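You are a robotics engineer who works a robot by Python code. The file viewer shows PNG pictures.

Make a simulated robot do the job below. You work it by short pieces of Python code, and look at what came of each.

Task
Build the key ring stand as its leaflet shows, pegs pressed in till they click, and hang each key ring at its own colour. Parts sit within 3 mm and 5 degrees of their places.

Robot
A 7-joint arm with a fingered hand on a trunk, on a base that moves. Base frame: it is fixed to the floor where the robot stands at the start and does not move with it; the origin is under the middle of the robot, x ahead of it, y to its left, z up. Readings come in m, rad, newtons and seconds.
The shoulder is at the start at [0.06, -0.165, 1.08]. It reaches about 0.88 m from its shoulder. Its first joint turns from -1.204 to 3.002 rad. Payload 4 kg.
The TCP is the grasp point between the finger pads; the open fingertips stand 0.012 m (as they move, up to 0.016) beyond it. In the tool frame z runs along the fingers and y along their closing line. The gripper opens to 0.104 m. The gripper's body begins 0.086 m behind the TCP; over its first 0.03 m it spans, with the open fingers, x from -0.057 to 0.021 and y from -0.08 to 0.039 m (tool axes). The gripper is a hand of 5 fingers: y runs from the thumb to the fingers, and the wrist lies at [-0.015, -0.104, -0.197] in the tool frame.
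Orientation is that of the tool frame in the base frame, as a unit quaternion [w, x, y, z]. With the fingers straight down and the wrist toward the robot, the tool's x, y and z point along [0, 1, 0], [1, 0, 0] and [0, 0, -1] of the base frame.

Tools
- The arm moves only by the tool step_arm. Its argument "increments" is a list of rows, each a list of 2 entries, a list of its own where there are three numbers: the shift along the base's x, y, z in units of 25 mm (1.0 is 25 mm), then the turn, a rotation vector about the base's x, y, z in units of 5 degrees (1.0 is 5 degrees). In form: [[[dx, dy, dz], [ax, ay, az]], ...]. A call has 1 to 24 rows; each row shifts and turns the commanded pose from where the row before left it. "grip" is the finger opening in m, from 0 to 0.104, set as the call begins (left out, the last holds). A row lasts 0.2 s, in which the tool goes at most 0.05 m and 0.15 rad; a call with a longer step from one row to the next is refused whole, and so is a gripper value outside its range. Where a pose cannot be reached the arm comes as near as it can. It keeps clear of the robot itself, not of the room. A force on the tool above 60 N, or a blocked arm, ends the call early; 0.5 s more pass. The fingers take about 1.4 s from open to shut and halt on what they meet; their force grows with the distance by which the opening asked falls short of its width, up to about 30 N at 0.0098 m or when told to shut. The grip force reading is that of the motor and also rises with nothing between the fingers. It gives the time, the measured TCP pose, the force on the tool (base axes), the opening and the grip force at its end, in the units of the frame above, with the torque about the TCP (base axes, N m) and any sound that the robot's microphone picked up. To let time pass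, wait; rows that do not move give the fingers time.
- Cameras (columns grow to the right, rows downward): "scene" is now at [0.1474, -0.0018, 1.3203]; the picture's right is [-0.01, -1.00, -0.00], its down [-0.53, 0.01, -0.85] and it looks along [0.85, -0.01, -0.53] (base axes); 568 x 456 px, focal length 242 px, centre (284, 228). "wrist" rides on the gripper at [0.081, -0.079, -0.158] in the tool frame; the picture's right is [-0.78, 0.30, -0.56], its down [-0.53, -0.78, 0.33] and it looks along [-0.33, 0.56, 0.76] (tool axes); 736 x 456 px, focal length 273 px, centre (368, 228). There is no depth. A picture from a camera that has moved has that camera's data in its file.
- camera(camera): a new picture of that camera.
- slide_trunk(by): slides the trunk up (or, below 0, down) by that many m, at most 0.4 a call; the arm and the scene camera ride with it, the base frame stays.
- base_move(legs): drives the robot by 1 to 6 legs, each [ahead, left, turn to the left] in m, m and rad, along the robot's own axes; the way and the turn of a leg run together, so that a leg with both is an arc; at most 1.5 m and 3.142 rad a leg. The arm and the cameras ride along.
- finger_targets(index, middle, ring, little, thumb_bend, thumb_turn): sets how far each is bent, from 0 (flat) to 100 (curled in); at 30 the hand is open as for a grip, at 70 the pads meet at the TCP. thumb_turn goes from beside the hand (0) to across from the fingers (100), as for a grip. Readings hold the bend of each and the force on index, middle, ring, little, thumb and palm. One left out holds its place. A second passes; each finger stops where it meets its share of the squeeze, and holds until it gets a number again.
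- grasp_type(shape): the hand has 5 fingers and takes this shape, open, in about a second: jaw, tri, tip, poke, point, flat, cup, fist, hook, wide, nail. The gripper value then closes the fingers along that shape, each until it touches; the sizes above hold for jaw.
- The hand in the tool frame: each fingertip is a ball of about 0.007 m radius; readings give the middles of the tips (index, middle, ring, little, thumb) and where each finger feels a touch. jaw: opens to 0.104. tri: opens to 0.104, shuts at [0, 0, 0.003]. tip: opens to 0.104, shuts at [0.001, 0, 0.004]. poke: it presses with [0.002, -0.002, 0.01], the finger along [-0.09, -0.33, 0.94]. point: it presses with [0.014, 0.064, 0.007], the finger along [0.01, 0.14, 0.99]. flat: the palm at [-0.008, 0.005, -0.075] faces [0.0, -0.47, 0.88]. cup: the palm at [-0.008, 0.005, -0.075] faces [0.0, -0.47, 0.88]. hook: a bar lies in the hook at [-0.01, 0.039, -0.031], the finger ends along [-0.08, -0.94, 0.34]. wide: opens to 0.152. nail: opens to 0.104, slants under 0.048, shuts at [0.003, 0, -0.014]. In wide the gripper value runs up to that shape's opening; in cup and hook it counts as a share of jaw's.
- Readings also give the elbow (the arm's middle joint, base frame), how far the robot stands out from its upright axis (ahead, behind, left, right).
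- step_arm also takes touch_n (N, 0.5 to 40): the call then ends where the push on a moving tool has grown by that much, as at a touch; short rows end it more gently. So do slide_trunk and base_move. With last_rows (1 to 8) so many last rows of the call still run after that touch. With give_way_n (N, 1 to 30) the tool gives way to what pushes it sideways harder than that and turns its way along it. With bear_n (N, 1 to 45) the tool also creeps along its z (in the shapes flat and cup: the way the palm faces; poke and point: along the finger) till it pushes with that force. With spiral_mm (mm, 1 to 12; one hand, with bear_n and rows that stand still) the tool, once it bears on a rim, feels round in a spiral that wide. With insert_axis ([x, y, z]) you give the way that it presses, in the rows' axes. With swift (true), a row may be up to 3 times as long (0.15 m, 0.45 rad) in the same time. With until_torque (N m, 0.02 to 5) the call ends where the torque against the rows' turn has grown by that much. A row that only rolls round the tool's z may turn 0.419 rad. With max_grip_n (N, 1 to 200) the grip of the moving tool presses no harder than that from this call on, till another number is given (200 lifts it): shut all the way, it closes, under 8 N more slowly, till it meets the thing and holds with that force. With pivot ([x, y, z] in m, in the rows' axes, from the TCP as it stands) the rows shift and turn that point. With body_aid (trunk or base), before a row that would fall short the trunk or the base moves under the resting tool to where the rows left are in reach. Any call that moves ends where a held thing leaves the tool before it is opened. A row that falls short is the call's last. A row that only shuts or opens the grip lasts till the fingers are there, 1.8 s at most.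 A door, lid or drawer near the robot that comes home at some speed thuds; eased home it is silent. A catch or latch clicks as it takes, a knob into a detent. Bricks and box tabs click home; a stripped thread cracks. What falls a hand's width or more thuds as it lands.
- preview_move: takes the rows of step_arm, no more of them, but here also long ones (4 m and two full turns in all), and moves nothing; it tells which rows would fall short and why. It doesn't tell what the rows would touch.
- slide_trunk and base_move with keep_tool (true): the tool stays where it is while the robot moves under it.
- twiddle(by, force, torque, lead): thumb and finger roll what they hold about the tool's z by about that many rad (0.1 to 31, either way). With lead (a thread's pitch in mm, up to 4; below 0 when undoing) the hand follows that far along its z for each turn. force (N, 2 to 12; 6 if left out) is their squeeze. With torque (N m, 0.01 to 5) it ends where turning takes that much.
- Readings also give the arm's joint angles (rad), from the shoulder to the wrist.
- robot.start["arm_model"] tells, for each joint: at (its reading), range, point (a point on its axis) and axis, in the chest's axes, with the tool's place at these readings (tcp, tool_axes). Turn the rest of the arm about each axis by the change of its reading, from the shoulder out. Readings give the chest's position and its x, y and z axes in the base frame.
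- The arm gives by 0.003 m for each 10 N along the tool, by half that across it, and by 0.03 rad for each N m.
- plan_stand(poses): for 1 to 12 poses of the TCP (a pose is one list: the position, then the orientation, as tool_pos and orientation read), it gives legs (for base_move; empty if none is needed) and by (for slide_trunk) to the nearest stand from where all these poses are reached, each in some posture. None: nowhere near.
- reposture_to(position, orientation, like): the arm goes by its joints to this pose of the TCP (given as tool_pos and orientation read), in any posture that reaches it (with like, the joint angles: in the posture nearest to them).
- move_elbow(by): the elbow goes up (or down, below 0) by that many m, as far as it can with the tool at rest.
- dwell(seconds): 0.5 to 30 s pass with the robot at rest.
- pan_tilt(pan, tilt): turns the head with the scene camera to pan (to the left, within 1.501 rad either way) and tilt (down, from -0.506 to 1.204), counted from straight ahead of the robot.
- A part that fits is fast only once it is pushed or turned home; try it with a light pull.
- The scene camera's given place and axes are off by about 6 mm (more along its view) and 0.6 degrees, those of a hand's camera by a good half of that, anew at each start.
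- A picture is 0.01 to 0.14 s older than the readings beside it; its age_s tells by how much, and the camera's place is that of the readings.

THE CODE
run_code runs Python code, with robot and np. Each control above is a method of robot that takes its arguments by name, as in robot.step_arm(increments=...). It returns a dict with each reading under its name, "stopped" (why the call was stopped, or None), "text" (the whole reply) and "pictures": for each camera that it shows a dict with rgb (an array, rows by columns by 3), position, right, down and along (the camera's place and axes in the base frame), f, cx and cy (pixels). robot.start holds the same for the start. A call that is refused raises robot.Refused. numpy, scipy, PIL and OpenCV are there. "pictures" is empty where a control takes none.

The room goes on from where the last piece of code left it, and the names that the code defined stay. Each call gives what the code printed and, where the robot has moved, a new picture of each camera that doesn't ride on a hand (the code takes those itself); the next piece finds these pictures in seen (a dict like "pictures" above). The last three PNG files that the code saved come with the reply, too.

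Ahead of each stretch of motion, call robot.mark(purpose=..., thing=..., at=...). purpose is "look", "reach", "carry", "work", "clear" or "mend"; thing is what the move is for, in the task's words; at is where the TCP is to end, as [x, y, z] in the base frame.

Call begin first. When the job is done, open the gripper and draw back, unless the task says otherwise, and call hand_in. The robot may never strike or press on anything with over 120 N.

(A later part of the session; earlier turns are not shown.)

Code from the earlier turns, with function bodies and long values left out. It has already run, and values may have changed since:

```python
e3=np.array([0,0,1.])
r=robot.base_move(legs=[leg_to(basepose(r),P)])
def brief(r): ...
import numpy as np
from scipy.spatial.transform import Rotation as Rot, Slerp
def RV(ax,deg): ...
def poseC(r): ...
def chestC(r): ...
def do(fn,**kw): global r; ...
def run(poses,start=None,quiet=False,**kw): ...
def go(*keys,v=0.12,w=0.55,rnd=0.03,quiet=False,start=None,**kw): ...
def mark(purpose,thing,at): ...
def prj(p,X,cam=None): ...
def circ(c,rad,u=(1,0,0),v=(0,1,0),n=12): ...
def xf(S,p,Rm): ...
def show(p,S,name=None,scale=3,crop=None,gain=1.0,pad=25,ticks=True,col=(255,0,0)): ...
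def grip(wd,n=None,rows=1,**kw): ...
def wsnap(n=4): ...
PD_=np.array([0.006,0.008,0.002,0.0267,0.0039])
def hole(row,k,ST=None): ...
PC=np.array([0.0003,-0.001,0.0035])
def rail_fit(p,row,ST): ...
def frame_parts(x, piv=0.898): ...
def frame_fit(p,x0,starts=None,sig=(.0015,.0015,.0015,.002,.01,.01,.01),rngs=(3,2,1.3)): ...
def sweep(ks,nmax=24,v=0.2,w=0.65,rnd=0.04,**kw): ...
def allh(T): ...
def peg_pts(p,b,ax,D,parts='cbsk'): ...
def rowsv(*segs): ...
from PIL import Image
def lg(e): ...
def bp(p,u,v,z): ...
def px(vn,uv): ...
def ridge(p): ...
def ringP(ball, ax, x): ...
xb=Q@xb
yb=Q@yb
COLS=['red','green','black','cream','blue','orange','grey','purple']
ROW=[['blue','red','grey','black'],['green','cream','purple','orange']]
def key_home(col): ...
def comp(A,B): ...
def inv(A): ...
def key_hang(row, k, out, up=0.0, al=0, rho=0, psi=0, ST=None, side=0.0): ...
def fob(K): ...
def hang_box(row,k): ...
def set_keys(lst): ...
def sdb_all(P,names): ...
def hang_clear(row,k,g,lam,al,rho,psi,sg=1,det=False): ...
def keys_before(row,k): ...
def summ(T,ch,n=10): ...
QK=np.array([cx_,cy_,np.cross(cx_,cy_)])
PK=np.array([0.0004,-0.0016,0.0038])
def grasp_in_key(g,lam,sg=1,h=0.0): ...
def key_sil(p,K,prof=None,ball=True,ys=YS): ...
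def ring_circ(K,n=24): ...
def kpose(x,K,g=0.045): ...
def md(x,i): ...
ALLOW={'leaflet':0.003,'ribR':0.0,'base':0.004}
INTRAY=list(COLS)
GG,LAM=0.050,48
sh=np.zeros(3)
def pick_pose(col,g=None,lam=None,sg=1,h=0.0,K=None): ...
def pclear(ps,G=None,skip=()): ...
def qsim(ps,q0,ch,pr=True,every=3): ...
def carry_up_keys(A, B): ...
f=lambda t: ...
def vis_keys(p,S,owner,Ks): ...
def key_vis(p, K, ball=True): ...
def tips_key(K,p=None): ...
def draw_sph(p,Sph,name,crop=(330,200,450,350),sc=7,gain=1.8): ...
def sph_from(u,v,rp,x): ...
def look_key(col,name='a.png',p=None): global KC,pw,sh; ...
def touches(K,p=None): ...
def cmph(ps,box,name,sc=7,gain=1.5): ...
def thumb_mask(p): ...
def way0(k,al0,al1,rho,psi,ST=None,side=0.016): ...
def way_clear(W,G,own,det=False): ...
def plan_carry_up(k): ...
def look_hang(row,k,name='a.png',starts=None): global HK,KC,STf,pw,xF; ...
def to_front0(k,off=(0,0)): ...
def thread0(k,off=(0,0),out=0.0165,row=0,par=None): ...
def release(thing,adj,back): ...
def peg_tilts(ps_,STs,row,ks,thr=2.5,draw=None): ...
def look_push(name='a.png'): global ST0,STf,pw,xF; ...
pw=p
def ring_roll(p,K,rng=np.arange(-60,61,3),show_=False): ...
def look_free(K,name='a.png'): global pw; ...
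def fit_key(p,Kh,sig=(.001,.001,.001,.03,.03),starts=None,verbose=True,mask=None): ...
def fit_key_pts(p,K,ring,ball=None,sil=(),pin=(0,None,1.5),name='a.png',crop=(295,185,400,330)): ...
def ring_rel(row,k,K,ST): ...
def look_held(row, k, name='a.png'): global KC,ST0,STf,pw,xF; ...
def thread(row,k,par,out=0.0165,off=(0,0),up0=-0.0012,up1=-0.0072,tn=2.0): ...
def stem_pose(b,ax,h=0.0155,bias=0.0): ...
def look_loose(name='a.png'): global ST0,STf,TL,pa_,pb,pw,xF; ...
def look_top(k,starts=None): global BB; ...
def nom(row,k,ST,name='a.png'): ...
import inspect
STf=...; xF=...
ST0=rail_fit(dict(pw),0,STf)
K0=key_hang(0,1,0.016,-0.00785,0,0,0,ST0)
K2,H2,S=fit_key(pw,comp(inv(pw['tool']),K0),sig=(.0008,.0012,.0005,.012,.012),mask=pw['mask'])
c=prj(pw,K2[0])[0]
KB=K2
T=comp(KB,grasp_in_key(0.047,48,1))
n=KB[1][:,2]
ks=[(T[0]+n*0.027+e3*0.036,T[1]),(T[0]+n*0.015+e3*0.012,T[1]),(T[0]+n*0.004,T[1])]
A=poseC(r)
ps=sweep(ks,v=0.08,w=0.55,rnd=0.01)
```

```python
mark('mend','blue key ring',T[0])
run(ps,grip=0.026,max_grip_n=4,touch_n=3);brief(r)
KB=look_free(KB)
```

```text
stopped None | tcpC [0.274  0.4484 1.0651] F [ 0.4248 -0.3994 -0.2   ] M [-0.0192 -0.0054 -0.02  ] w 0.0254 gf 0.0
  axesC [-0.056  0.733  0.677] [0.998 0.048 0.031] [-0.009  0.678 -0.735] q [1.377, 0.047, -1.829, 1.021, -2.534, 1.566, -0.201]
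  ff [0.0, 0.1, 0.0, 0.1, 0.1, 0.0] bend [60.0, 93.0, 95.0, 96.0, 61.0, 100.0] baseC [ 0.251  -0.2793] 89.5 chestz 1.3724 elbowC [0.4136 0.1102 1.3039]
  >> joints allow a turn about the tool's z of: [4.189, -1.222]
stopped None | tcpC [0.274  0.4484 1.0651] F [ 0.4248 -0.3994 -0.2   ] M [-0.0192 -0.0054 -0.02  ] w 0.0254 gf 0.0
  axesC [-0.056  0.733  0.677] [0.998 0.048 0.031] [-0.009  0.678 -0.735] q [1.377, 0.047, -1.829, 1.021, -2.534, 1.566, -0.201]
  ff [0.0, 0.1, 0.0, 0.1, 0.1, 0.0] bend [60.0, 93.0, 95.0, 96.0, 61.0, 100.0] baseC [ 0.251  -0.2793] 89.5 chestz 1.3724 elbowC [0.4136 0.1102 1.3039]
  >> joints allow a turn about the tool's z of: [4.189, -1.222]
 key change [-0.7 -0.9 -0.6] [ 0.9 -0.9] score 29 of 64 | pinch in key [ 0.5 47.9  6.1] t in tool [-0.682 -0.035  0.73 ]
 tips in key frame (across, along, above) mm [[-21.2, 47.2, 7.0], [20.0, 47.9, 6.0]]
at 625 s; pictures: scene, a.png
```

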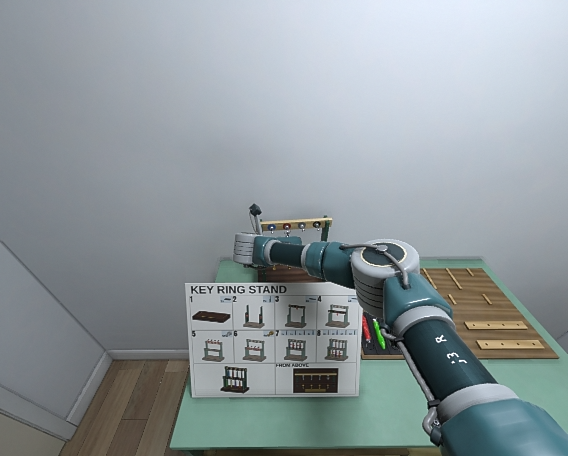

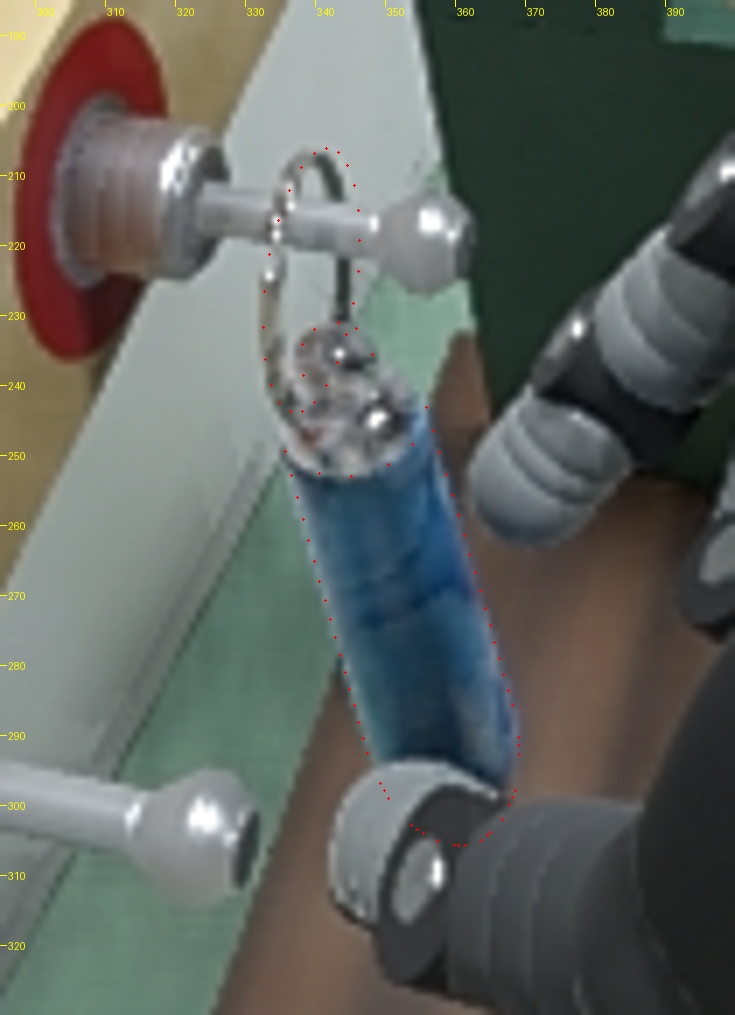

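```python
n=KB[1][:,2];b=KB[1][:,0]
d=-n*0.0048-b*0.0003
do('step_arm',increments=rowsv((d,2)),grip=0.021,max_grip_n=4)
grip(0.0,4,rows=1)
KB2=look_free(KB);touches(KB2)
```

```text
stopped stopped in row 1: the held thing left the tool; the commanded pose is now the measured one | tcpC [0.2753 0.4534 1.0649] F [-0.0526  0.9205  0.3   ] M [ 0.0274 -0.0234  0.    ] w 0.0071 gf 4.1
  axesC [-0.053  0.731  0.68 ] [0.999 0.045 0.03 ] [-0.009  0.681 -0.732] q [1.375, 0.037, -1.829, 0.991, -2.534, 1.552, -0.211]
  ff [1.6, 0.1, 0.1, 0.0, 1.7, 0.0] bend [63.0, 93.0, 95.0, 96.0, 67.0, 100.0] baseC [ 0.251  -0.2793] 89.5 chestz 1.3724 elbowC [0.4111 0.1136 1.3012]
  >> mean force: [-0.01, 0.11, -0.11] | touch: [[0.0012, 0.0083, 0.0055], -, -, -, [0.0009, -0.0067, 0.0048]] | joints allow a turn about the tool's z of: [4.189, -1.222] | stopped in row 1: the held thing left the tool; the commanded pose is now the measured one
 key change [ 0.3 -0.1 -1.4] [ 1.4 -0.3] score 24 of 64 | pinch in key [ 0.6 48.9  1.8] t in tool [-0.699 -0.038  0.714]
 tips in key frame (across, along, above) mm [[-15.5, 48.8, 2.5], [11.7, 49.4, 1.3]]
   index touch in key frame [-9.4 49.2  0.5] F 1.6
   thumb touch in key frame [ 5.6 49.4  0.5] F 1.7
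at 627 s; pictures: scene, a.png
```

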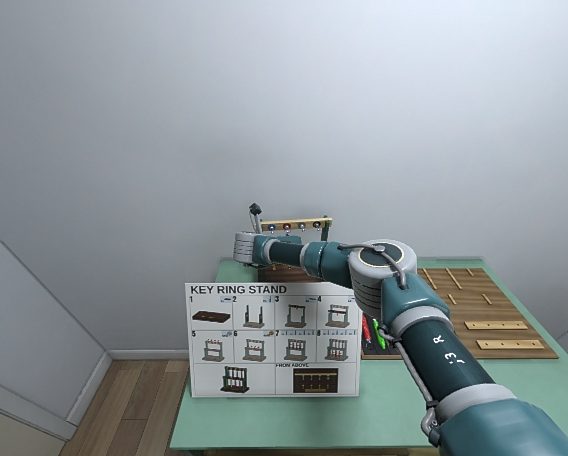

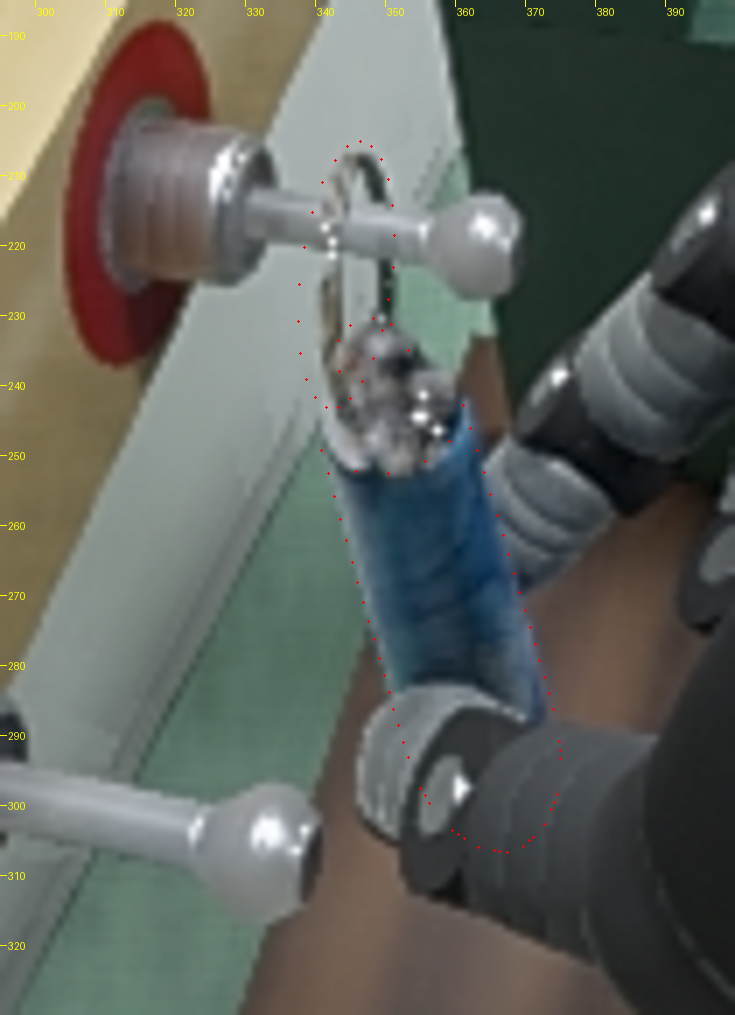

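```python
mark('mend','blue key ring',poseC(r)[0]+e3*0.006)
do('step_arm',increments=rowsv((np.zeros(3),2),(e3*0.0062,2)),grip=0.0,max_grip_n=4)
KB3=look_free((KB2[0]+e3*0.006,KB2[1]));touches(KB3)
```

```text
key change [-1.4 -0.3  0.9] [-0.3  1.3] score 25 of 64 | pinch in key [ 1.7 47.1  3.1] t in tool [-0.696 -0.017  0.718]
 tips in key frame (across, along, above) mm [[-12.7, 46.4, 3.2], [11.8, 46.4, 3.6]]
   index touch in key frame [-8.  47.   1.9] F 4.0
   thumb touch in key frame [ 7.  46.6  2.2] F 4.2
at 628 s; pictures: scene, a.png
```

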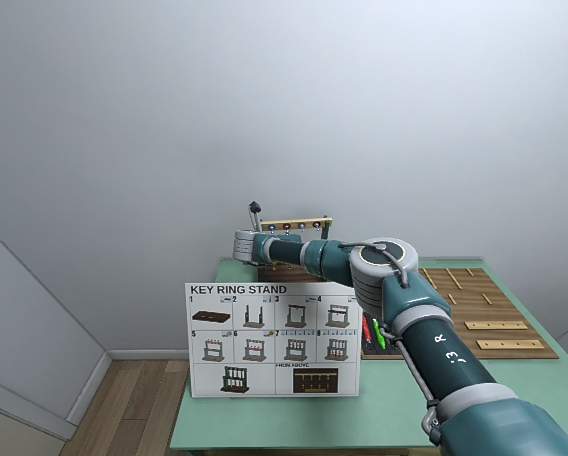

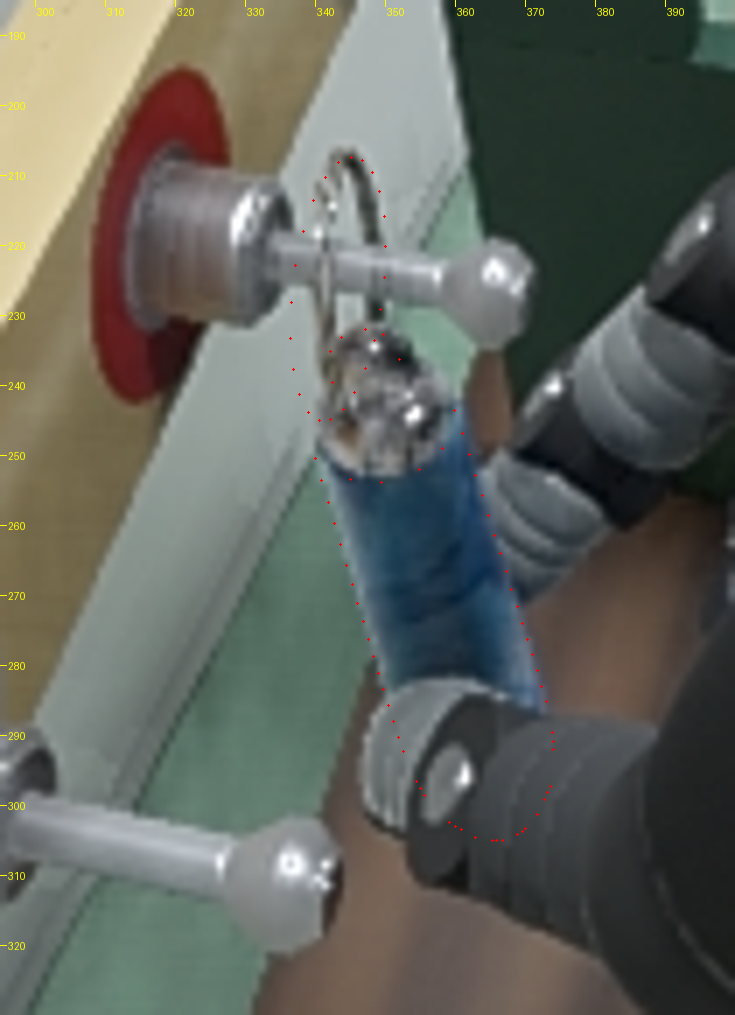

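```python
KB4,HK=fit_key_pts(pw,KB3,[(344.5,207),(341.5,211),(341,218),(341,226),(341.7,234),(343,241),(347.3,211),(348.5,218),(349,226),(348.7,230)],sil=[(341.5,252),(344.5,263),(347.5,274),(361.5,244),(366,258),(371,278)],pin=(0,None,1.5))
look_held(0,1,'b.png')
```

```text
cost 1.5 pinch in key [ 0.2 48.2  1.7] t,b in tool [-0.698 -0.042  0.715] [-0.15 -0.97 -0.2 ]
 base shift [ 1.7 -1.6  3.2] yaw -0.18 sway -0.07 rock L,R [0.01 0.05] score 145
fit med|res| px [(0.32, 126)]
 change [-0.4  0.2 -0.1] mm [ 0.74 -0.21 -0.17] deg  sd [0.1 0.1 0.1] [0.24 0.1  0.07]
 ring centre vs hole (right,up,out) mm [ 0.7 -3.2 14.4] fob dir [-0.017 -0.999  0.036] normal [0.2  0.03 0.98]
at 628 s; pictures: a.png, b.png
```

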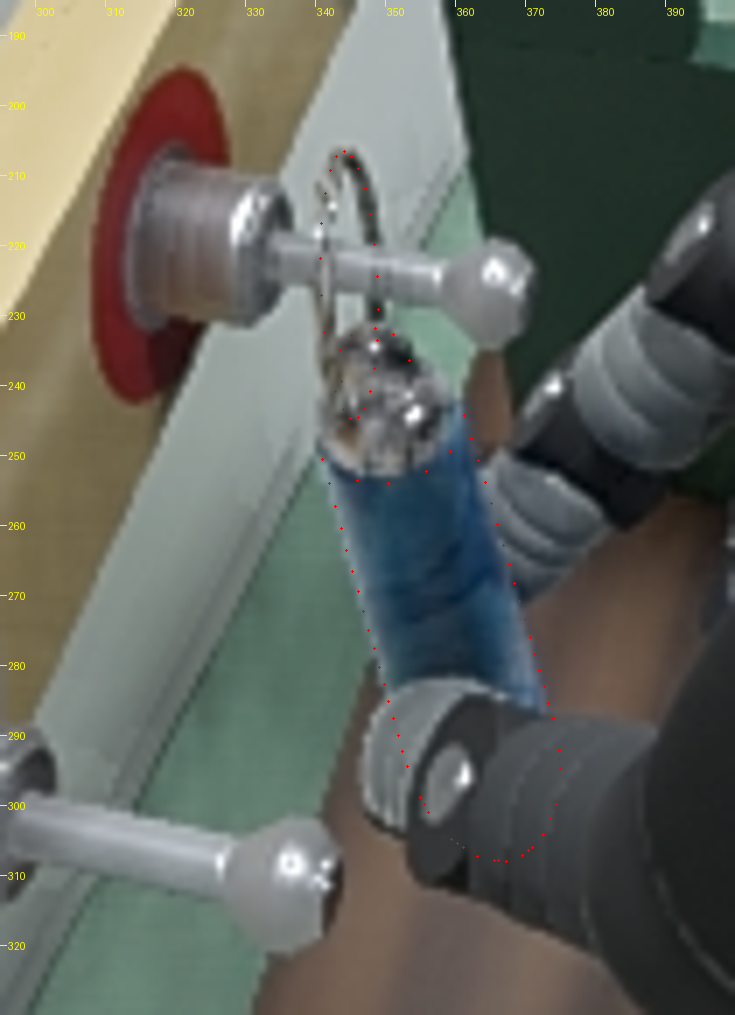

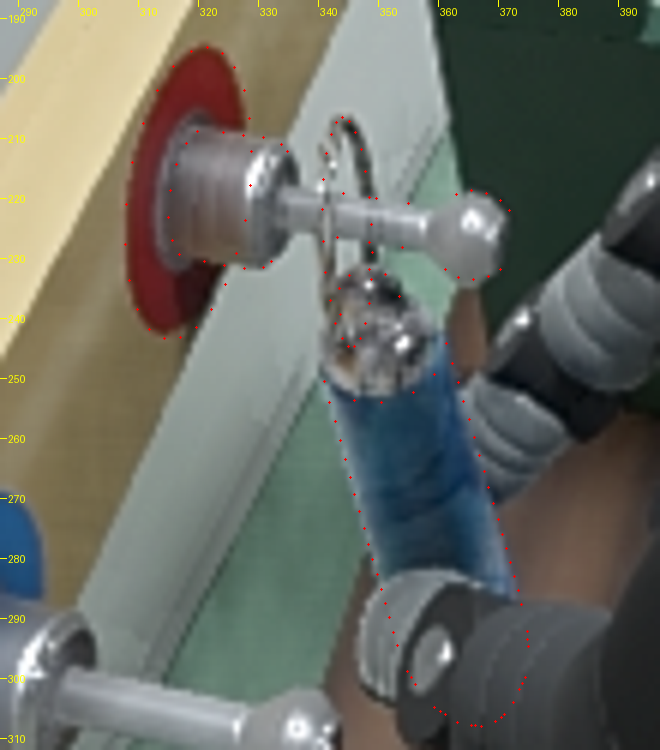

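```python
set_keys([])
G=inv(HK)
for psi in (-10,-6,-3,0):
  for rho in (-1.5,0):
    W=[key_hang(0,1,0.037,-0.001,-3,rho,psi),key_hang(0,0,0.037,-0.001,-3,rho,psi),key_hang(0,0,0.017,-0.001,0,rho,psi),key_hang(0,0,0.017,-0.008,0,rho,psi)]
    Ts=[comp(K_,G) for K_ in W]
    print(psi,rho,pclear(Ts,G))
print(ALLOW)
```

```text
-10 -1.5 [(0.0, 'leaflet', 0, 0), (-0.002, 'leaflet', 0, 1), (0.005, 'PL1', 34, 2), (0.005, 'PL1', 34, 3)]
-10 0 [(0.004, 'leaflet', 0, 0), (0.001, 'leaflet', 0, 1), (0.004, 'PL1', 34, 2), (0.004, 'PL1', 34, 3)]
-6 -1.5 [(0.006, 'leaflet', 0, 0), (0.003, 'leaflet', 0, 1), (0.004, 'PL1', 35, 2), (0.004, 'PL1', 35, 3)]
-6 0 [(0.007, 'fob-lowrail', -1, 0), (0.006, 'leaflet', 0, 1), (0.003, 'PL1', 34, 2), (0.003, 'PL1', 34, 3)]
-3 -1.5 [(0.007, 'fob-lowrail', -1, 0), (0.007, 'fob-lowrail', -1, 1), (0.003, 'PL1', 35, 2), (0.003, 'PL1', 35, 3)]
-3 0 [(0.007, 'fob-lowrail', -1, 0), (0.007, 'fob-lowrail', -1, 1), (0.002, 'PL1', 35, 2), (0.002, 'PL1', 35, 3)]
0 -1.5 [(0.007, 'fob-lowrail', -1, 0), (0.007, 'fob-lowrail', -1, 1), (0.001, 'PL1', 35, 2), (0.001, 'PL1', 35, 3)]
0 0 [(0.007, 'fob-lowrail', -1, 0), (0.007, 'fob-lowrail', -1, 1), (0.001, 'PL1', 35, 2), (0.001, 'PL1', 35, 3)]
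{'leaflet': 0.003, 'ribR': 0.0, 'base': 0.004}
at 628 s; pictures: none, as the robot has not moved
```

```python
PAR=(-3,0,-1,-4)
STm=frame_parts(np.r_[xF[0],xF[1],0.0015,xF[3:]])
W=[key_hang(0,1,0.022,-0.0008,0,0,-7,STm),key_hang(0,1,0.0375,-0.0008,-3,-0.5,-4,STm),key_hang(0,0,0.0375,-0.0008,-3,-1,-4,STm)]
Ts=[comp(K_,G) for K_ in W];print([ (T_[0]-pw['tool'][0]).round(4) for T_ in Ts],pclear(Ts,G))
mark('mend','blue key ring',comp(key_hang(0,0,0.0165,-0.0072,0,-1,-4,STm),G)[0])
go(*Ts,start=pw['tool'],v=0.045,w=0.25,rnd=0.003,quiet=True);brief(r)
look_held(0,0)
```

```text
[array([ 0.0006, -0.0068,  0.001 ]), array([ 0.0017, -0.0193,  0.0008]), array([-0.0456, -0.0235,  0.0008])] [(0.009, 'fob-sp1', -1, 0), (0.005, 'fob-lowrail', -1, 1), (0.005, 'fob-lowrail', -1, 2)]
stopped None | tcpC [0.2297 0.4303 1.0729] F [0.0563 0.5356 0.6   ] M [-0.0192 -0.0054 -0.02  ] w 0.0087 gf 4.4
  axesC [0.027 0.679 0.733] [ 0.994 -0.093  0.049] [ 0.101  0.728 -0.678] q [1.34, -0.136, -1.829, 0.85, -2.548, 1.691, -0.087]
  ff [4.0, 0.0, 0.1, 0.0, 4.2, 0.0] bend [64.0, 98.0, 100.0, 100.0, 67.0, 100.0] baseC [ 0.251  -0.2793] 89.5 chestz 1.3749 elbowC [0.3531 0.1019 1.2934]
  >> touch: [[0.0024, 0.0082, 0.0046], -, -, -, [0.0015, -0.0073, 0.0041]] | joints allow a turn about the tool's z of: [3.665, -1.396]
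 base shift [-0.3 -1.1 -0.4] yaw -0.36 sway 0.16 rock L,R [0.19 0.25] score 199
fit med|res| px [(0.38, 139)]
 change [-0.1  0.2 -0. ] mm [ 0.7  -0.05 -0.09] deg  sd [0.2 0.2 0.2] [0.28 0.11 0.1 ]
 ring centre vs hole (right,up,out) mm [ 1.6 -0.4 37.5] fob dir [ 0.01  -0.999 -0.042] normal [ 0.07 -0.04  1.  ]
at 631 s; pictures: scene, a.png
```

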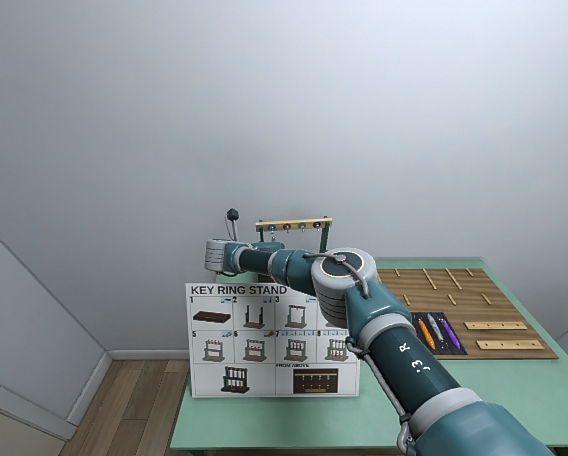

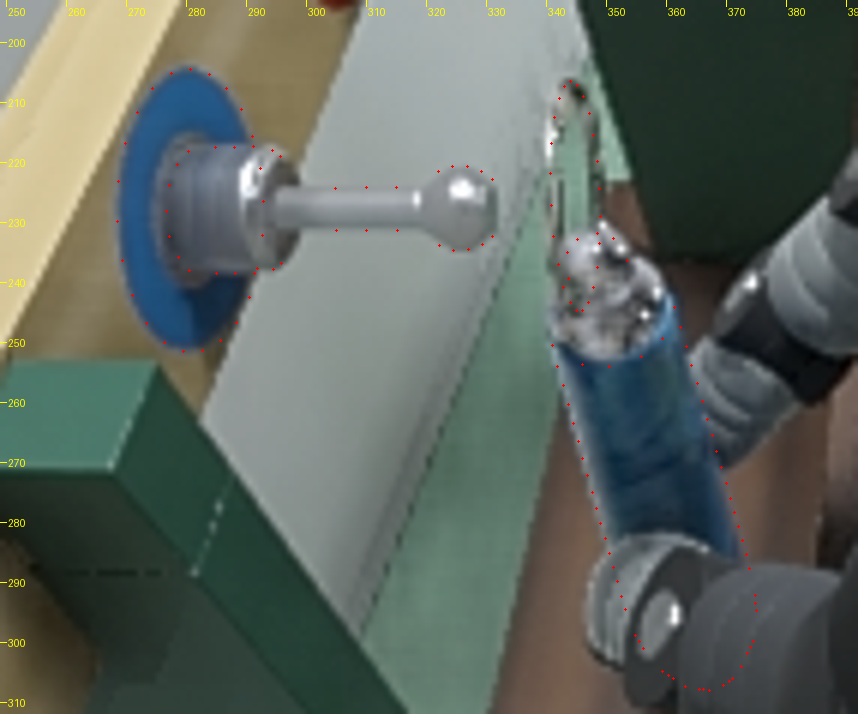

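```python
thread(0,0,PAR)
```

```text
stopped None | tcpC [0.2253 0.4485 1.067 ] F [ 0.9894  0.1761 -1.2   ] M [-0.0136  0.0481  0.01  ] w 0.0087 gf 3.6
  axesC [0.025 0.707 0.707] [ 0.994 -0.09   0.055] [ 0.103  0.701 -0.705] q [1.323, -0.22, -1.827, 0.648, -2.529, 1.606, -0.187]
  ff [4.0, 0.1, 0.0, 0.1, 4.2, 0.0] bend [64.0, 98.0, 100.0, 100.0, 67.0, 100.0] baseC [ 0.251  -0.2793] 89.5 chestz 1.3749 elbowC [0.324  0.0982 1.2889]
  >> touch: [[0.0008, 0.0076, 0.0053], -, -, -, [0.0009, -0.0075, 0.0045]] | joints allow a turn about the tool's z of: [0.698, -1.396]
 base shift [ 0.5 -1.   0.4] yaw -0.35 sway -0.09 rock L,R [0.16 0.29] score 180
fit med|res| px [(0.29, 123)]
 change [-0.1  0.4 -0.3] mm [ 0.64 -0.1  -0.03] deg  sd [0.2 0.1 0.2] [0.27 0.12 0.09]
 ring centre vs hole (right,up,out) mm [-0.7 -6.6 17.2] fob dir [ 0.014 -1.    -0.003] normal [ 0.07 -0.    1.  ]
at 632 s; pictures: scene, a.png
```

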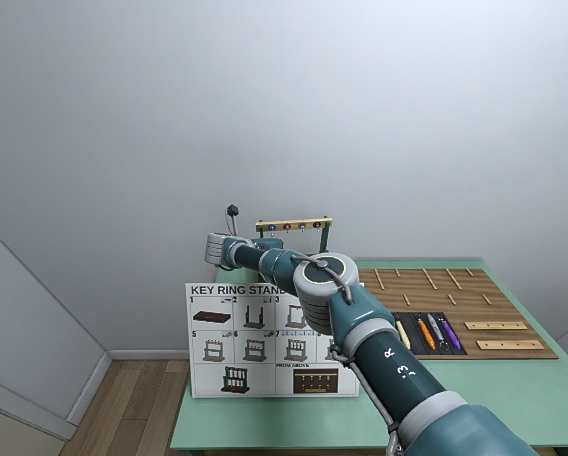

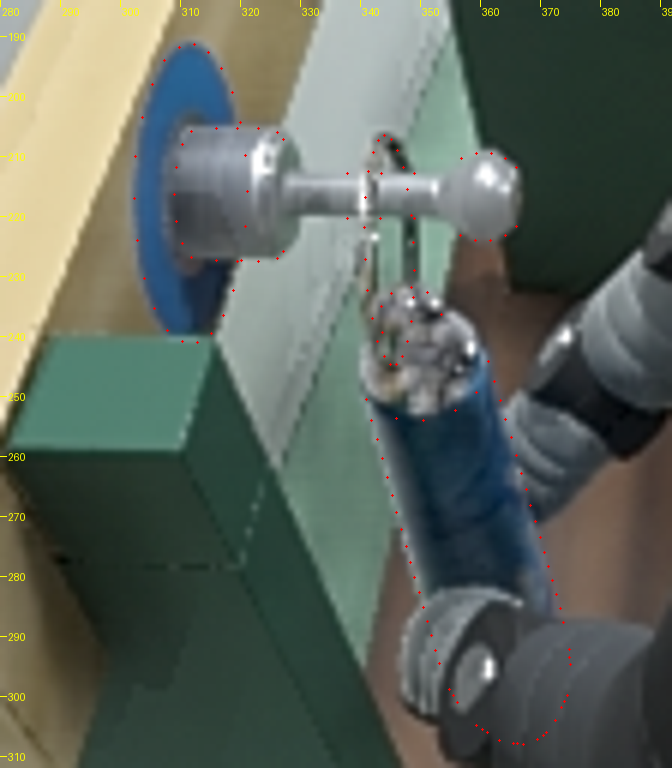

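```python
release('blue key ring',xb*0.0005-e3*0.0012,-yb*0.024+e3*0.028+xb*0.004)
hang_box(0,0)
def look_hung(row,k,name='a.png'):
    global pw,xF,STf,ST0,KH
    pw=wsnap(4)
    xF,STf=frame_fit(pw,xF,[np.r_[dx,dy,dz,0,0,0,0] for dx,dy,dz in ((0,0,0),(0.002,0,0),(-.002,0,0),(0,.002,0),(0,-.002,0),(0,0,.002),(0,0,-.002))])
    q=dict(pw);q.pop('_f',None);ST0=rail_fit(q,row,STf)
    K0=key_hang(row,k,0.0165,-0.00785,0,0,0,ST0)
    KH,H2,S=fit_key(pw,comp(inv(pw['tool']),K0),sig=(.0008,.002,.0005,.012,.012),mask=pw['mask']);ring_rel(row,k,KH,ST0)
    peg_tilts([pw],[ST0],row,[k])
    hp,n=hole(row,k,ST0);Rr=ST0[3+row][1][1]
    S2=np.r_[S,ring_circ(KH),peg_pts(pw,hp,n,PD_),xf(circ([0,0,0],0.0135,n=24),hp,Rr)]
    u=prj(pw,np.array([hp,hp+n*0.0267,KH[0]+KH[1][:,1]*0.093]));lo=u.min(0)-32;hi=u.max(0)+32
    show(pw,S2,name,scale=6,crop=(int(lo[0]),int(lo[1]),int(hi[0]),int(hi[1])),gain=1.2)
look_hung(0,0)
```

```text
stopped None | tcpC [0.2341 0.424  1.0943] F [ 1.1256 -0.3051 -0.9   ] M [-0.0151  0.0165  0.01  ] w 0.0238 gf 0.1
  axesC [0.024 0.705 0.709] [ 0.995 -0.089  0.055] [ 0.102  0.704 -0.703] q [1.388, -0.099, -1.808, 0.932, -2.506, 1.745, -0.119]
  ff [0.0, 0.0, 0.1, 0.0, 0.1, 0.0] bend [58.0, 93.0, 95.0, 96.0, 60.0, 100.0] baseC [ 0.251  -0.2793] 89.5 chestz 1.3749 elbowC [0.3647 0.1088 1.3077]
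  >> joints allow a turn about the tool's z of: [3.665, -1.571]
 base shift [ 0.3 -0.9  0.2] yaw -0.38 sway 0.01 rock L,R [0.   0.27] score 205
fit med|res| px [(0.4, 141)]
 change [ 0.1  0.5 -0.4] mm [ 0.72 -0.22 -0.26] deg  sd [0.2 0.2 0.2] [0.29 0.14 0.1 ]
 key change [-0.3 -0.2  1.3] [0.1 0.3] score 28 of 64 | pinch in key [-6.3 19.4 25.5] t in tool [-0.702 -0.051  0.71 ]
 ring centre vs hole (right,up,out) mm [ 0.1 -7.6 17.8] fob dir [ 0.    -1.     0.001] normal [0. 0. 1.]
0 0 tilt right,up deg [-0.2 -0.6] sd [2.1 2.9] base [ 0.   0.1 -0.1] score 28 of 53
at 636 s; pictures: scene, a.png
```

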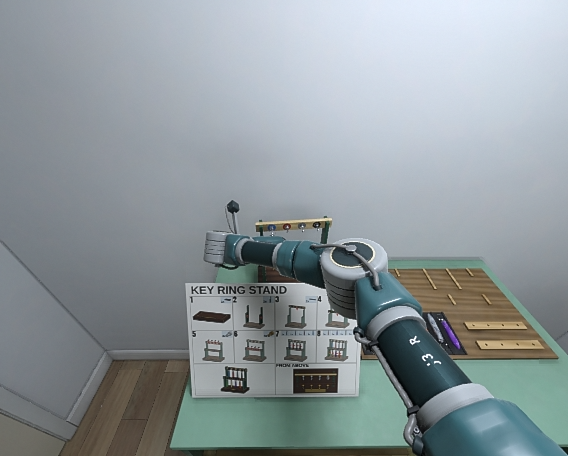

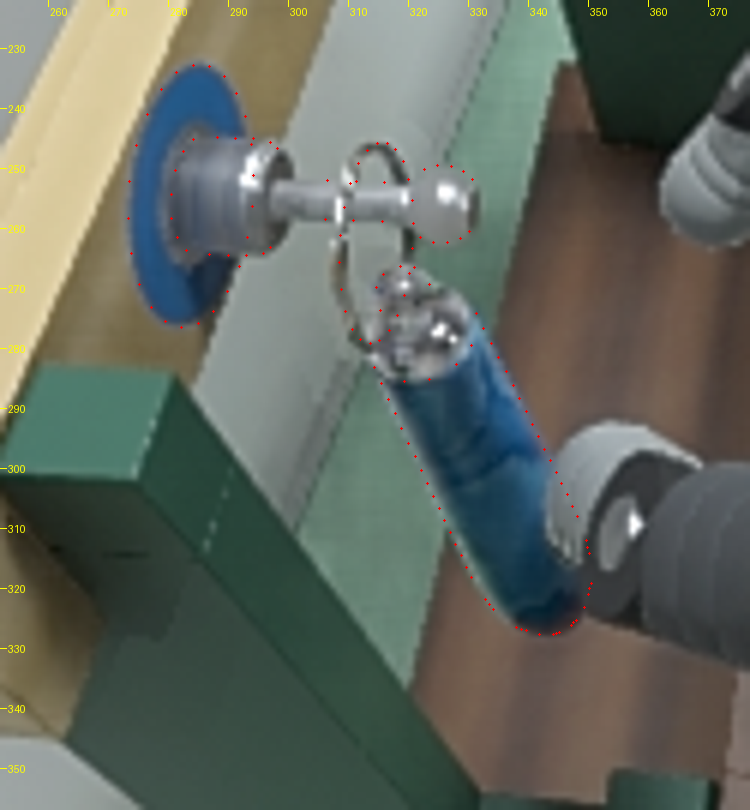

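```python
print(COLS,ROW,INTRAY,sh)
def plan_return(col,h=0.05,pr=True):
    Bh=poseC(r);A=pick_pose(col,h=h);f,an=carry_up_keys(A,Bh)
    s0=A[0][0];s1=max(s0-0.03,0.545)
    KK=[(Bh[0]+xb*0.03-yb*0.008+e3*0.04,Bh[1]),(np.array([max(Bh[0][0]+0.10,0.40),0.412,1.15]),f(0.93)),(np.array([0.515,0.405,1.14]),f(0.62)),(np.array([s1,0.335,1.04]),f(0.22)),A]
    ps=sweep(KK,v=0.17,w=0.62);print(len(ps),np.degrees(an).round(),sorted(pclear(ps))[:6]);Q=qsim(ps,r['joint angles'],chestC(r),pr=pr);print(Q[-1].round(3),'min q6',Q[:,5].min().round(2))
    return ps
ps=plan_return('red')
```

```text
['red', 'green', 'black', 'cream', 'blue', 'orange', 'grey', 'purple'] [['blue', 'red', 'grey', 'black'], ['green', 'cream', 'purple', 'orange']] ['red', 'green', 'black', 'cream', 'orange', 'grey', 'purple'] [ 0.0003 -0.      0.0007]
check: n 26 arm (0.047, 'leaflet', 0) hand (0.035, 'leaflet', 25) ikerr 0.0001 jmargin 0.26 q end [ 0.57  1.18 -1.18  1.6  -0.46  0.33  0.38] elbow [ 0.723 -0.133  1.255]
26 180.0 [(0.008, 'key00', 34, 0), (0.015, 'sp1', 34, 1), (0.023, 'sp2', 34, 2), (0.028, 'sp3', 34, 3), (0.029, 'leaflet', 22, 25), (0.03, 'sp3', 34, 4)]
   0 [ 1.41 -0.06 -1.8   0.99 -2.5   1.76 -0.12] e 0.0000 elb [0.38 0.12 1.32] clr 0.047
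   3 [ 1.49  0.31 -1.72  1.35 -2.43  1.8  -0.06] e 0.0000 elb [0.5  0.11 1.34] clr 0.099
   6 [ 1.45  0.48 -1.56  1.35 -2.3   1.76  0.07] e 0.0000 elb [0.56 0.09 1.34] clr 0.126
   9 [ 1.4   0.6  -1.38  1.28 -2.12  1.71  0.2 ] e 0.0000 elb [0.59 0.07 1.33] clr 0.142
   12 [ 1.31  0.71 -1.22  1.25 -1.94  1.62  0.37] e 0.0000 elb [0.62 0.04 1.31] clr 0.153
   15 [ 1.15  0.82 -1.08  1.3  -1.76  1.46  0.58] e 0.0000 elb [0.65 0.01 1.28] clr 0.15
   18 [ 0.94  0.94 -0.94  1.36 -1.56  1.23  0.74] e 0.0000 elb [ 0.68 -0.04  1.26] clr 0.15
   21 [ 0.64  1.05 -0.83  1.48 -1.34  0.88  0.87] e 0.0000 elb [ 0.7  -0.1   1.24] clr 0.145
   24 [ 0.27  1.07 -0.69  1.59 -1.05  0.5   0.8 ] e 0.0001 elb [ 0.71 -0.16  1.21] clr 0.144
   25 [ 0.22  1.06 -0.66  1.6  -1.01  0.47  0.78] e 0.0000 elb [ 0.71 -0.17  1.2 ] clr 0.143
[ 0.223  1.056 -0.661  1.598 -1.012  0.467  0.778  0.     0.706 -0.166  1.205  0.143] min q6 0.47
at 636 s; pictures: none, as the robot has not moved
```

```python
mark('reach','red key ring',pick_pose('red')[0])
run(ps,grip=0.026);
K=look_key('red')
```

```text
stopped None | tcpC [0.5068 0.2584 0.9512] F [ 0.2324 -0.4539  0.2   ] M [ 0.0054 -0.0192  0.    ] w 0.0238 gf 0.0
  axesC [-0.018 -0.653 -0.757] [-0.998 -0.03   0.049] [-0.055  0.757 -0.652] q [0.375, 1.122, -0.887, 1.607, -0.822, 0.393, 0.668]
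  ff [0.1, 0.0, 0.0, 0.0, 0.0, 0.0] bend [58.0, 93.0, 95.0, 96.0, 60.0, 100.0] baseC [ 0.251  -0.2793] 89.5 chestz 1.3725 elbowC [ 0.7188 -0.1542  1.2285]
  >> joints allow a turn about the tool's z of: [2.269, -3.316]
 tray shift [ 0.6 -0.  -0.1] sd [0.  0.2 0.1] score 98 of 317 | own [ 0. -0.] -0.0 score 42 of 64
 tips in key frame (across, along, above) mm [[-23.5, 51.9, 50.6], [17.4, 51.0, 50.6]]
at 642 s; pictures: scene, a.png
```

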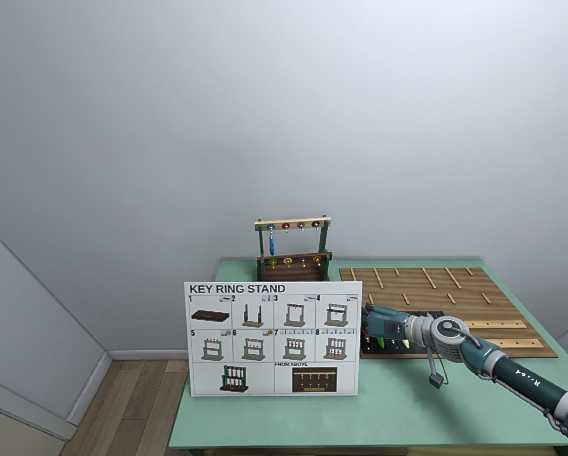

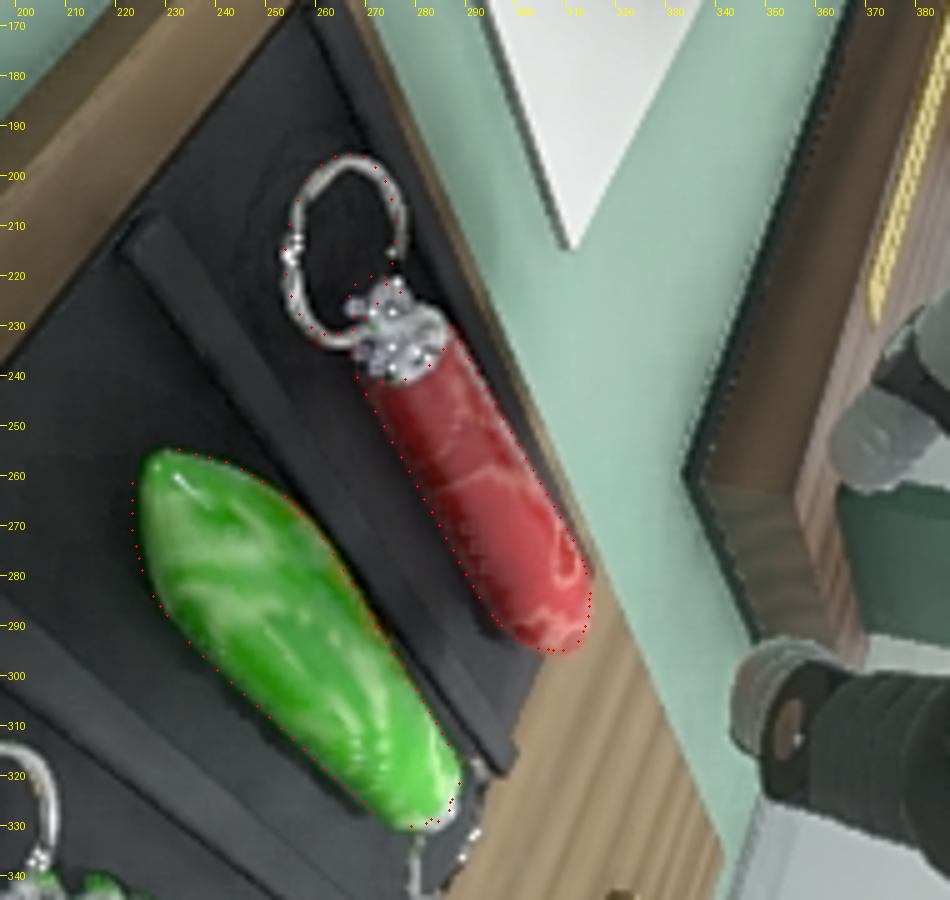

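```python
def pick_rolled(col,K,h,sg=1,g=None,lam=None,yz=0.012,across=0.0):
    T=pick_pose(col,g=g,lam=lam,sg=sg,h=h,K=K);pc=T[0]+T[1]@PK+K[1][:,0]*across;t=K[1][:,1]
    a=min(np.arange(-6,6,0.05),key=lambda a:abs((RV(t,a)@T[1])[2,1]-yz));R_=RV(t,a)@T[1]
    return pc-R_@PK,R_
T=pick_rolled('red',K,0.015);print(T[0],pclear([T,pick_rolled('red',K,0.003)]))
go((T[0]+e3*0.012,T[1]),T,start=pw['tool'],v=0.07,w=0.3,quiet=True,grip=0.0205);brief(r)
K=look_key('red')
```

```text
[0.5074 0.2591 0.9182] [(-0.0, 'rings', 34, 0), (-0.012, 'rings', 34, 1)]
stopped None | tcpC [0.5072 0.2594 0.915 ] F [-0.3577 -0.2051 -0.7   ] M [ 0.0439 -0.0084 -0.01  ] w 0.0218 gf 0.1
  axesC [ 0.006 -0.65  -0.76 ] [-1.    -0.022  0.011] [-0.024  0.76  -0.65 ] q [0.351, 1.058, -0.895, 1.536, -0.845, 0.368, 0.607]
  ff [0.0, 0.0, 0.1, 0.0, 0.0, 0.0] bend [62.0, 93.0, 95.0, 96.0, 62.0, 100.0] baseC [ 0.251  -0.2793] 89.5 chestz 1.3725 elbowC [ 0.7067 -0.1496  1.2067]
  >> joints allow a turn about the tool's z of: [2.094, -3.316]
 tray shift [-1.5  1.4 -0.6] sd [0.1 0.3 0.1] score 77 of 281 | own [ 0.2 -0.1] -0.1 score 29 of 64
 tips in key frame (across, along, above) mm [[-19.2, 48.1, 15.5], [15.6, 48.0, 15.9]]
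at 644 s; pictures: scene, a.png
```

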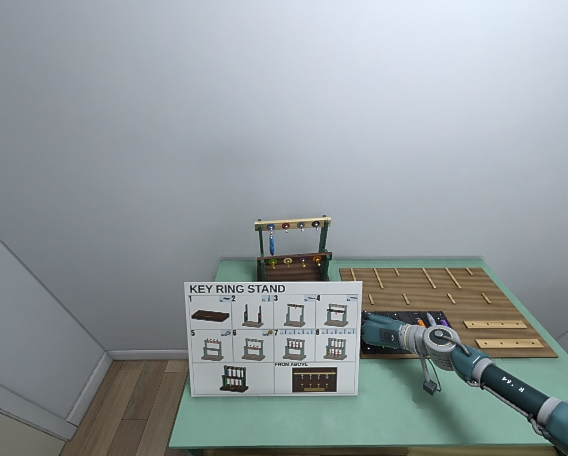

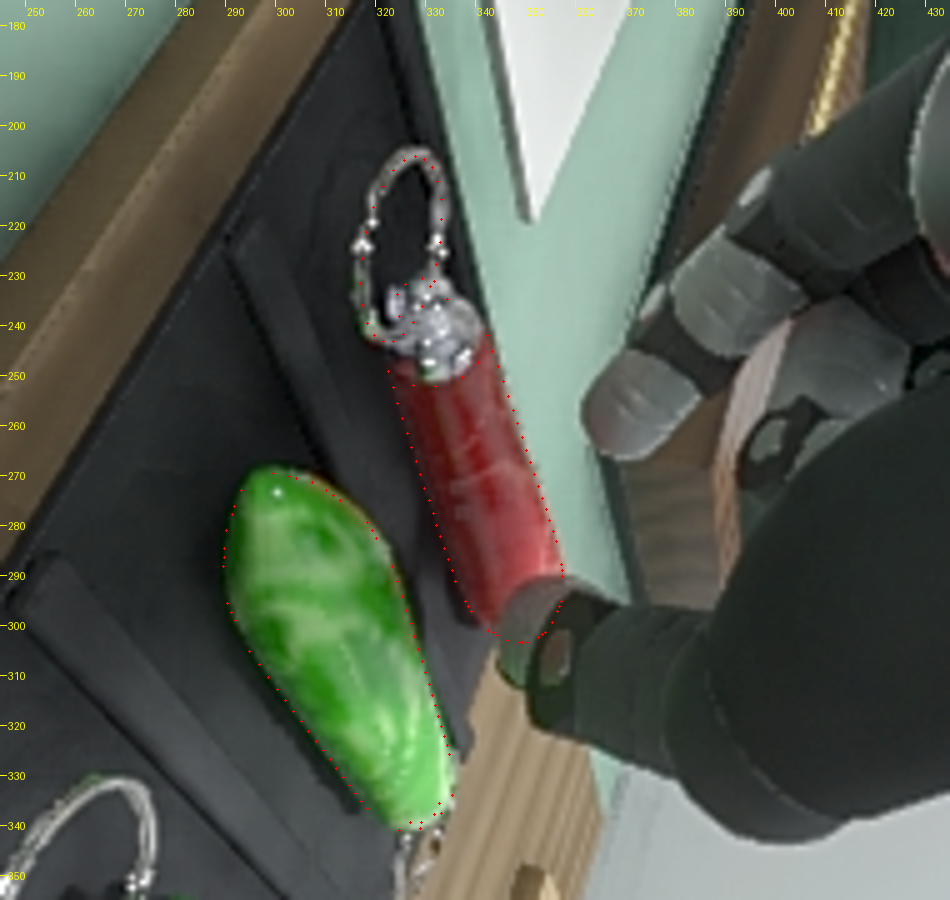

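```python
def descend(col,K,h=0.0015,**kw):
    T=pick_rolled(col,K,h,**kw)
    go((T[0]+e3*0.006,T[1]),T,start=pw['tool'],v=0.025,w=0.2,rnd=0.002,quiet=True,touch_n=1.8,grip=0.0195);brief(r)
    return T
T=descend('red',K)
pw=wsnap(3);tips_key(K);touches(K)
```

```text
stopped stopped in row 4: the force on the tool changed by as much as was asked; the commanded pose now lies on the row's line, as far along as the tool got | tcpC [0.5079 0.2603 0.9043] F [-0.1361  0.4811  1.3   ] M [-0.033  -0.0301 -0.01  ] w 0.02 gf 0.1
  axesC [ 0.004 -0.65  -0.76 ] [-1.    -0.02   0.012] [-0.023  0.76  -0.649] q [0.339, 1.025, -0.88, 1.492, -0.834, 0.386, 0.571]
  ff [0.1, 0.1, 0.0, 0.1, 0.6, 0.1] bend [62.0, 93.0, 95.0, 96.0, 62.0, 100.0] baseC [ 0.251  -0.2793] 89.5 chestz 1.3725 elbowC [ 0.6986 -0.1457  1.1991]
  >> touch: [-, -, -, -, [0.0034, -0.0215, 0.0123]] | joints allow a turn about the tool's z of: [2.094, -3.316] | stopped in row 4: the force on the tool changed by as much as was asked; the commanded pose now lies on the row's line, as far along as the tool got
 tips in key frame (across, along, above) mm [[-17.0, 49.9, 3.5], [17.8, 49.7, 3.8]]
   thumb touch in key frame [21.3 54.3 -5.2] F 0.6
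at 646 s; pictures: scene
```

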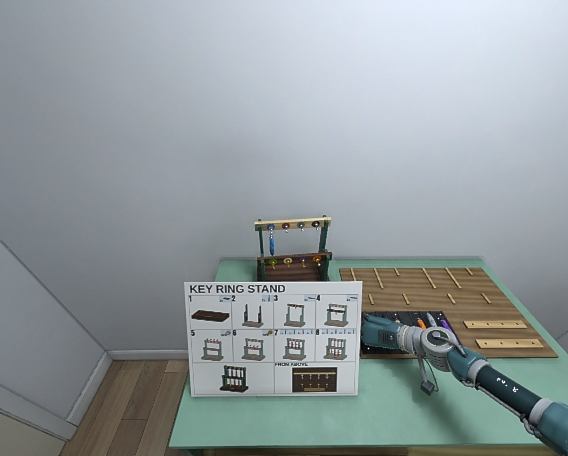

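```python
do('step_arm',increments=rowsv((np.zeros(3),1)),grip=0.0,max_grip_n=4);brief(r)
K2=look_free(K);touches(K2)
```

```text
stopped None | tcpC [0.5077 0.2603 0.9046] F [-0.0962 -0.0272  0.8   ] M [-0.0042 -0.022   0.    ] w 0.0089 gf 3.2
  axesC [ 0.004 -0.65  -0.76 ] [-1.    -0.02   0.012] [-0.023  0.76  -0.649] q [0.339, 1.025, -0.88, 1.492, -0.834, 0.386, 0.571]
  ff [1.2, 0.0, 0.0, 0.0, 1.0, 0.1] bend [64.0, 93.0, 95.0, 96.0, 65.0, 100.0] baseC [ 0.251  -0.2793] 89.5 chestz 1.3725 elbowC [ 0.6986 -0.1457  1.1991]
  >> mean force: [0.24, -0.15, 0.79] | touch: [[0.001, 0.0064, 0.0055], -, -, -, [0.0016, -0.0082, 0.0049]] | joints allow a turn about the tool's z of: [2.094, -3.316]
 key change [ 0.5 -0.5 -0.5] [ 0.3 -0.1] score 32 of 64 | pinch in key [ 0.9 50.   3.9] t in tool [-0.674 -0.023  0.739]
 tips in key frame (across, along, above) mm [[-12.4, 50.0, 2.7], [14.0, 49.9, 3.7]]
   index touch in key frame [-7.1 50.7  2.4] F 1.2
   thumb touch in key frame [ 7.5 50.2  2.2] F 1.0
at 646 s; pictures: scene, a.png
```

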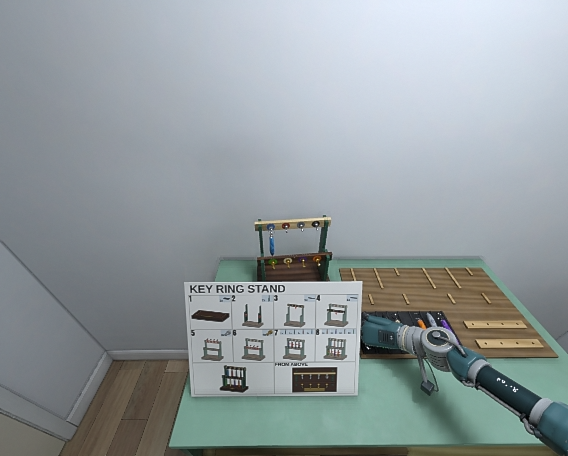

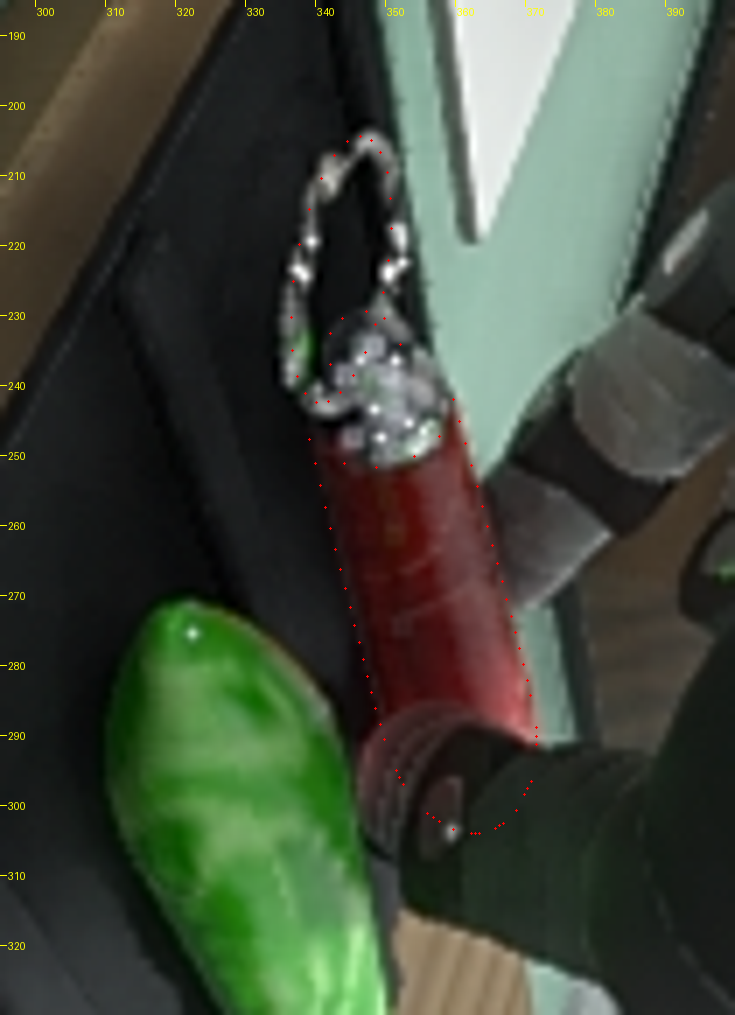

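```python
HK=comp(inv(pw['tool']),K2)
mark('carry','red key ring',comp(key_hang(0,1,0.0165,-0.0072,0,-1,0),inv(HK))[0])
do('step_arm',increments=rowsv((np.zeros(3),3),(e3*0.004,1),(e3*0.016,2)),grip=0.0,max_grip_n=4);brief(r)
pw=wsnap(4);K2,HK,S=fit_key(pw,HK);tips_key(K2);touches(K2)
show(pw,np.r_[S,ring_circ(K2)],'a.png',scale=7,crop=(295,185,400,330),gain=1.2)
```

```text
stopped None | tcpC [0.5068 0.2606 0.9243] F [0.5501 0.2596 0.7   ] M [0.   0.   0.01] w 0.0083 gf 4.1
  axesC [ 0.006 -0.651 -0.759] [-1.    -0.021  0.01 ] [-0.022  0.759 -0.651] q [0.372, 1.073, -0.909, 1.548, -0.85, 0.367, 0.632]
  ff [4.1, 0.0, 0.1, 0.0, 3.6, 0.1] bend [66.0, 98.0, 99.0, 100.0, 66.0, 100.0] baseC [ 0.251  -0.2793] 89.5 chestz 1.3725 elbowC [ 0.7085 -0.1455  1.2127]
  >> touch: [[0.0022, 0.0064, 0.005], -, -, -, [0.0016, -0.0089, 0.0055]] | joints allow a turn about the tool's z of: [2.094, -3.316]
 key change [ 0.   0.4 -0.5] [0.5 2.1] score 30 of 64 | pinch in key [ 0.9 49.6  4.4] t in tool [-0.68   0.013  0.733]
 tips in key frame (across, along, above) mm [[-11.0, 49.4, 4.5], [13.8, 48.6, 4.9]]
   index touch in key frame [-7.1 49.4  2.4] F 4.1
   thumb touch in key frame [ 8.2 50.   2.3] F 3.6
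at 648 s; pictures: scene, a.png
```

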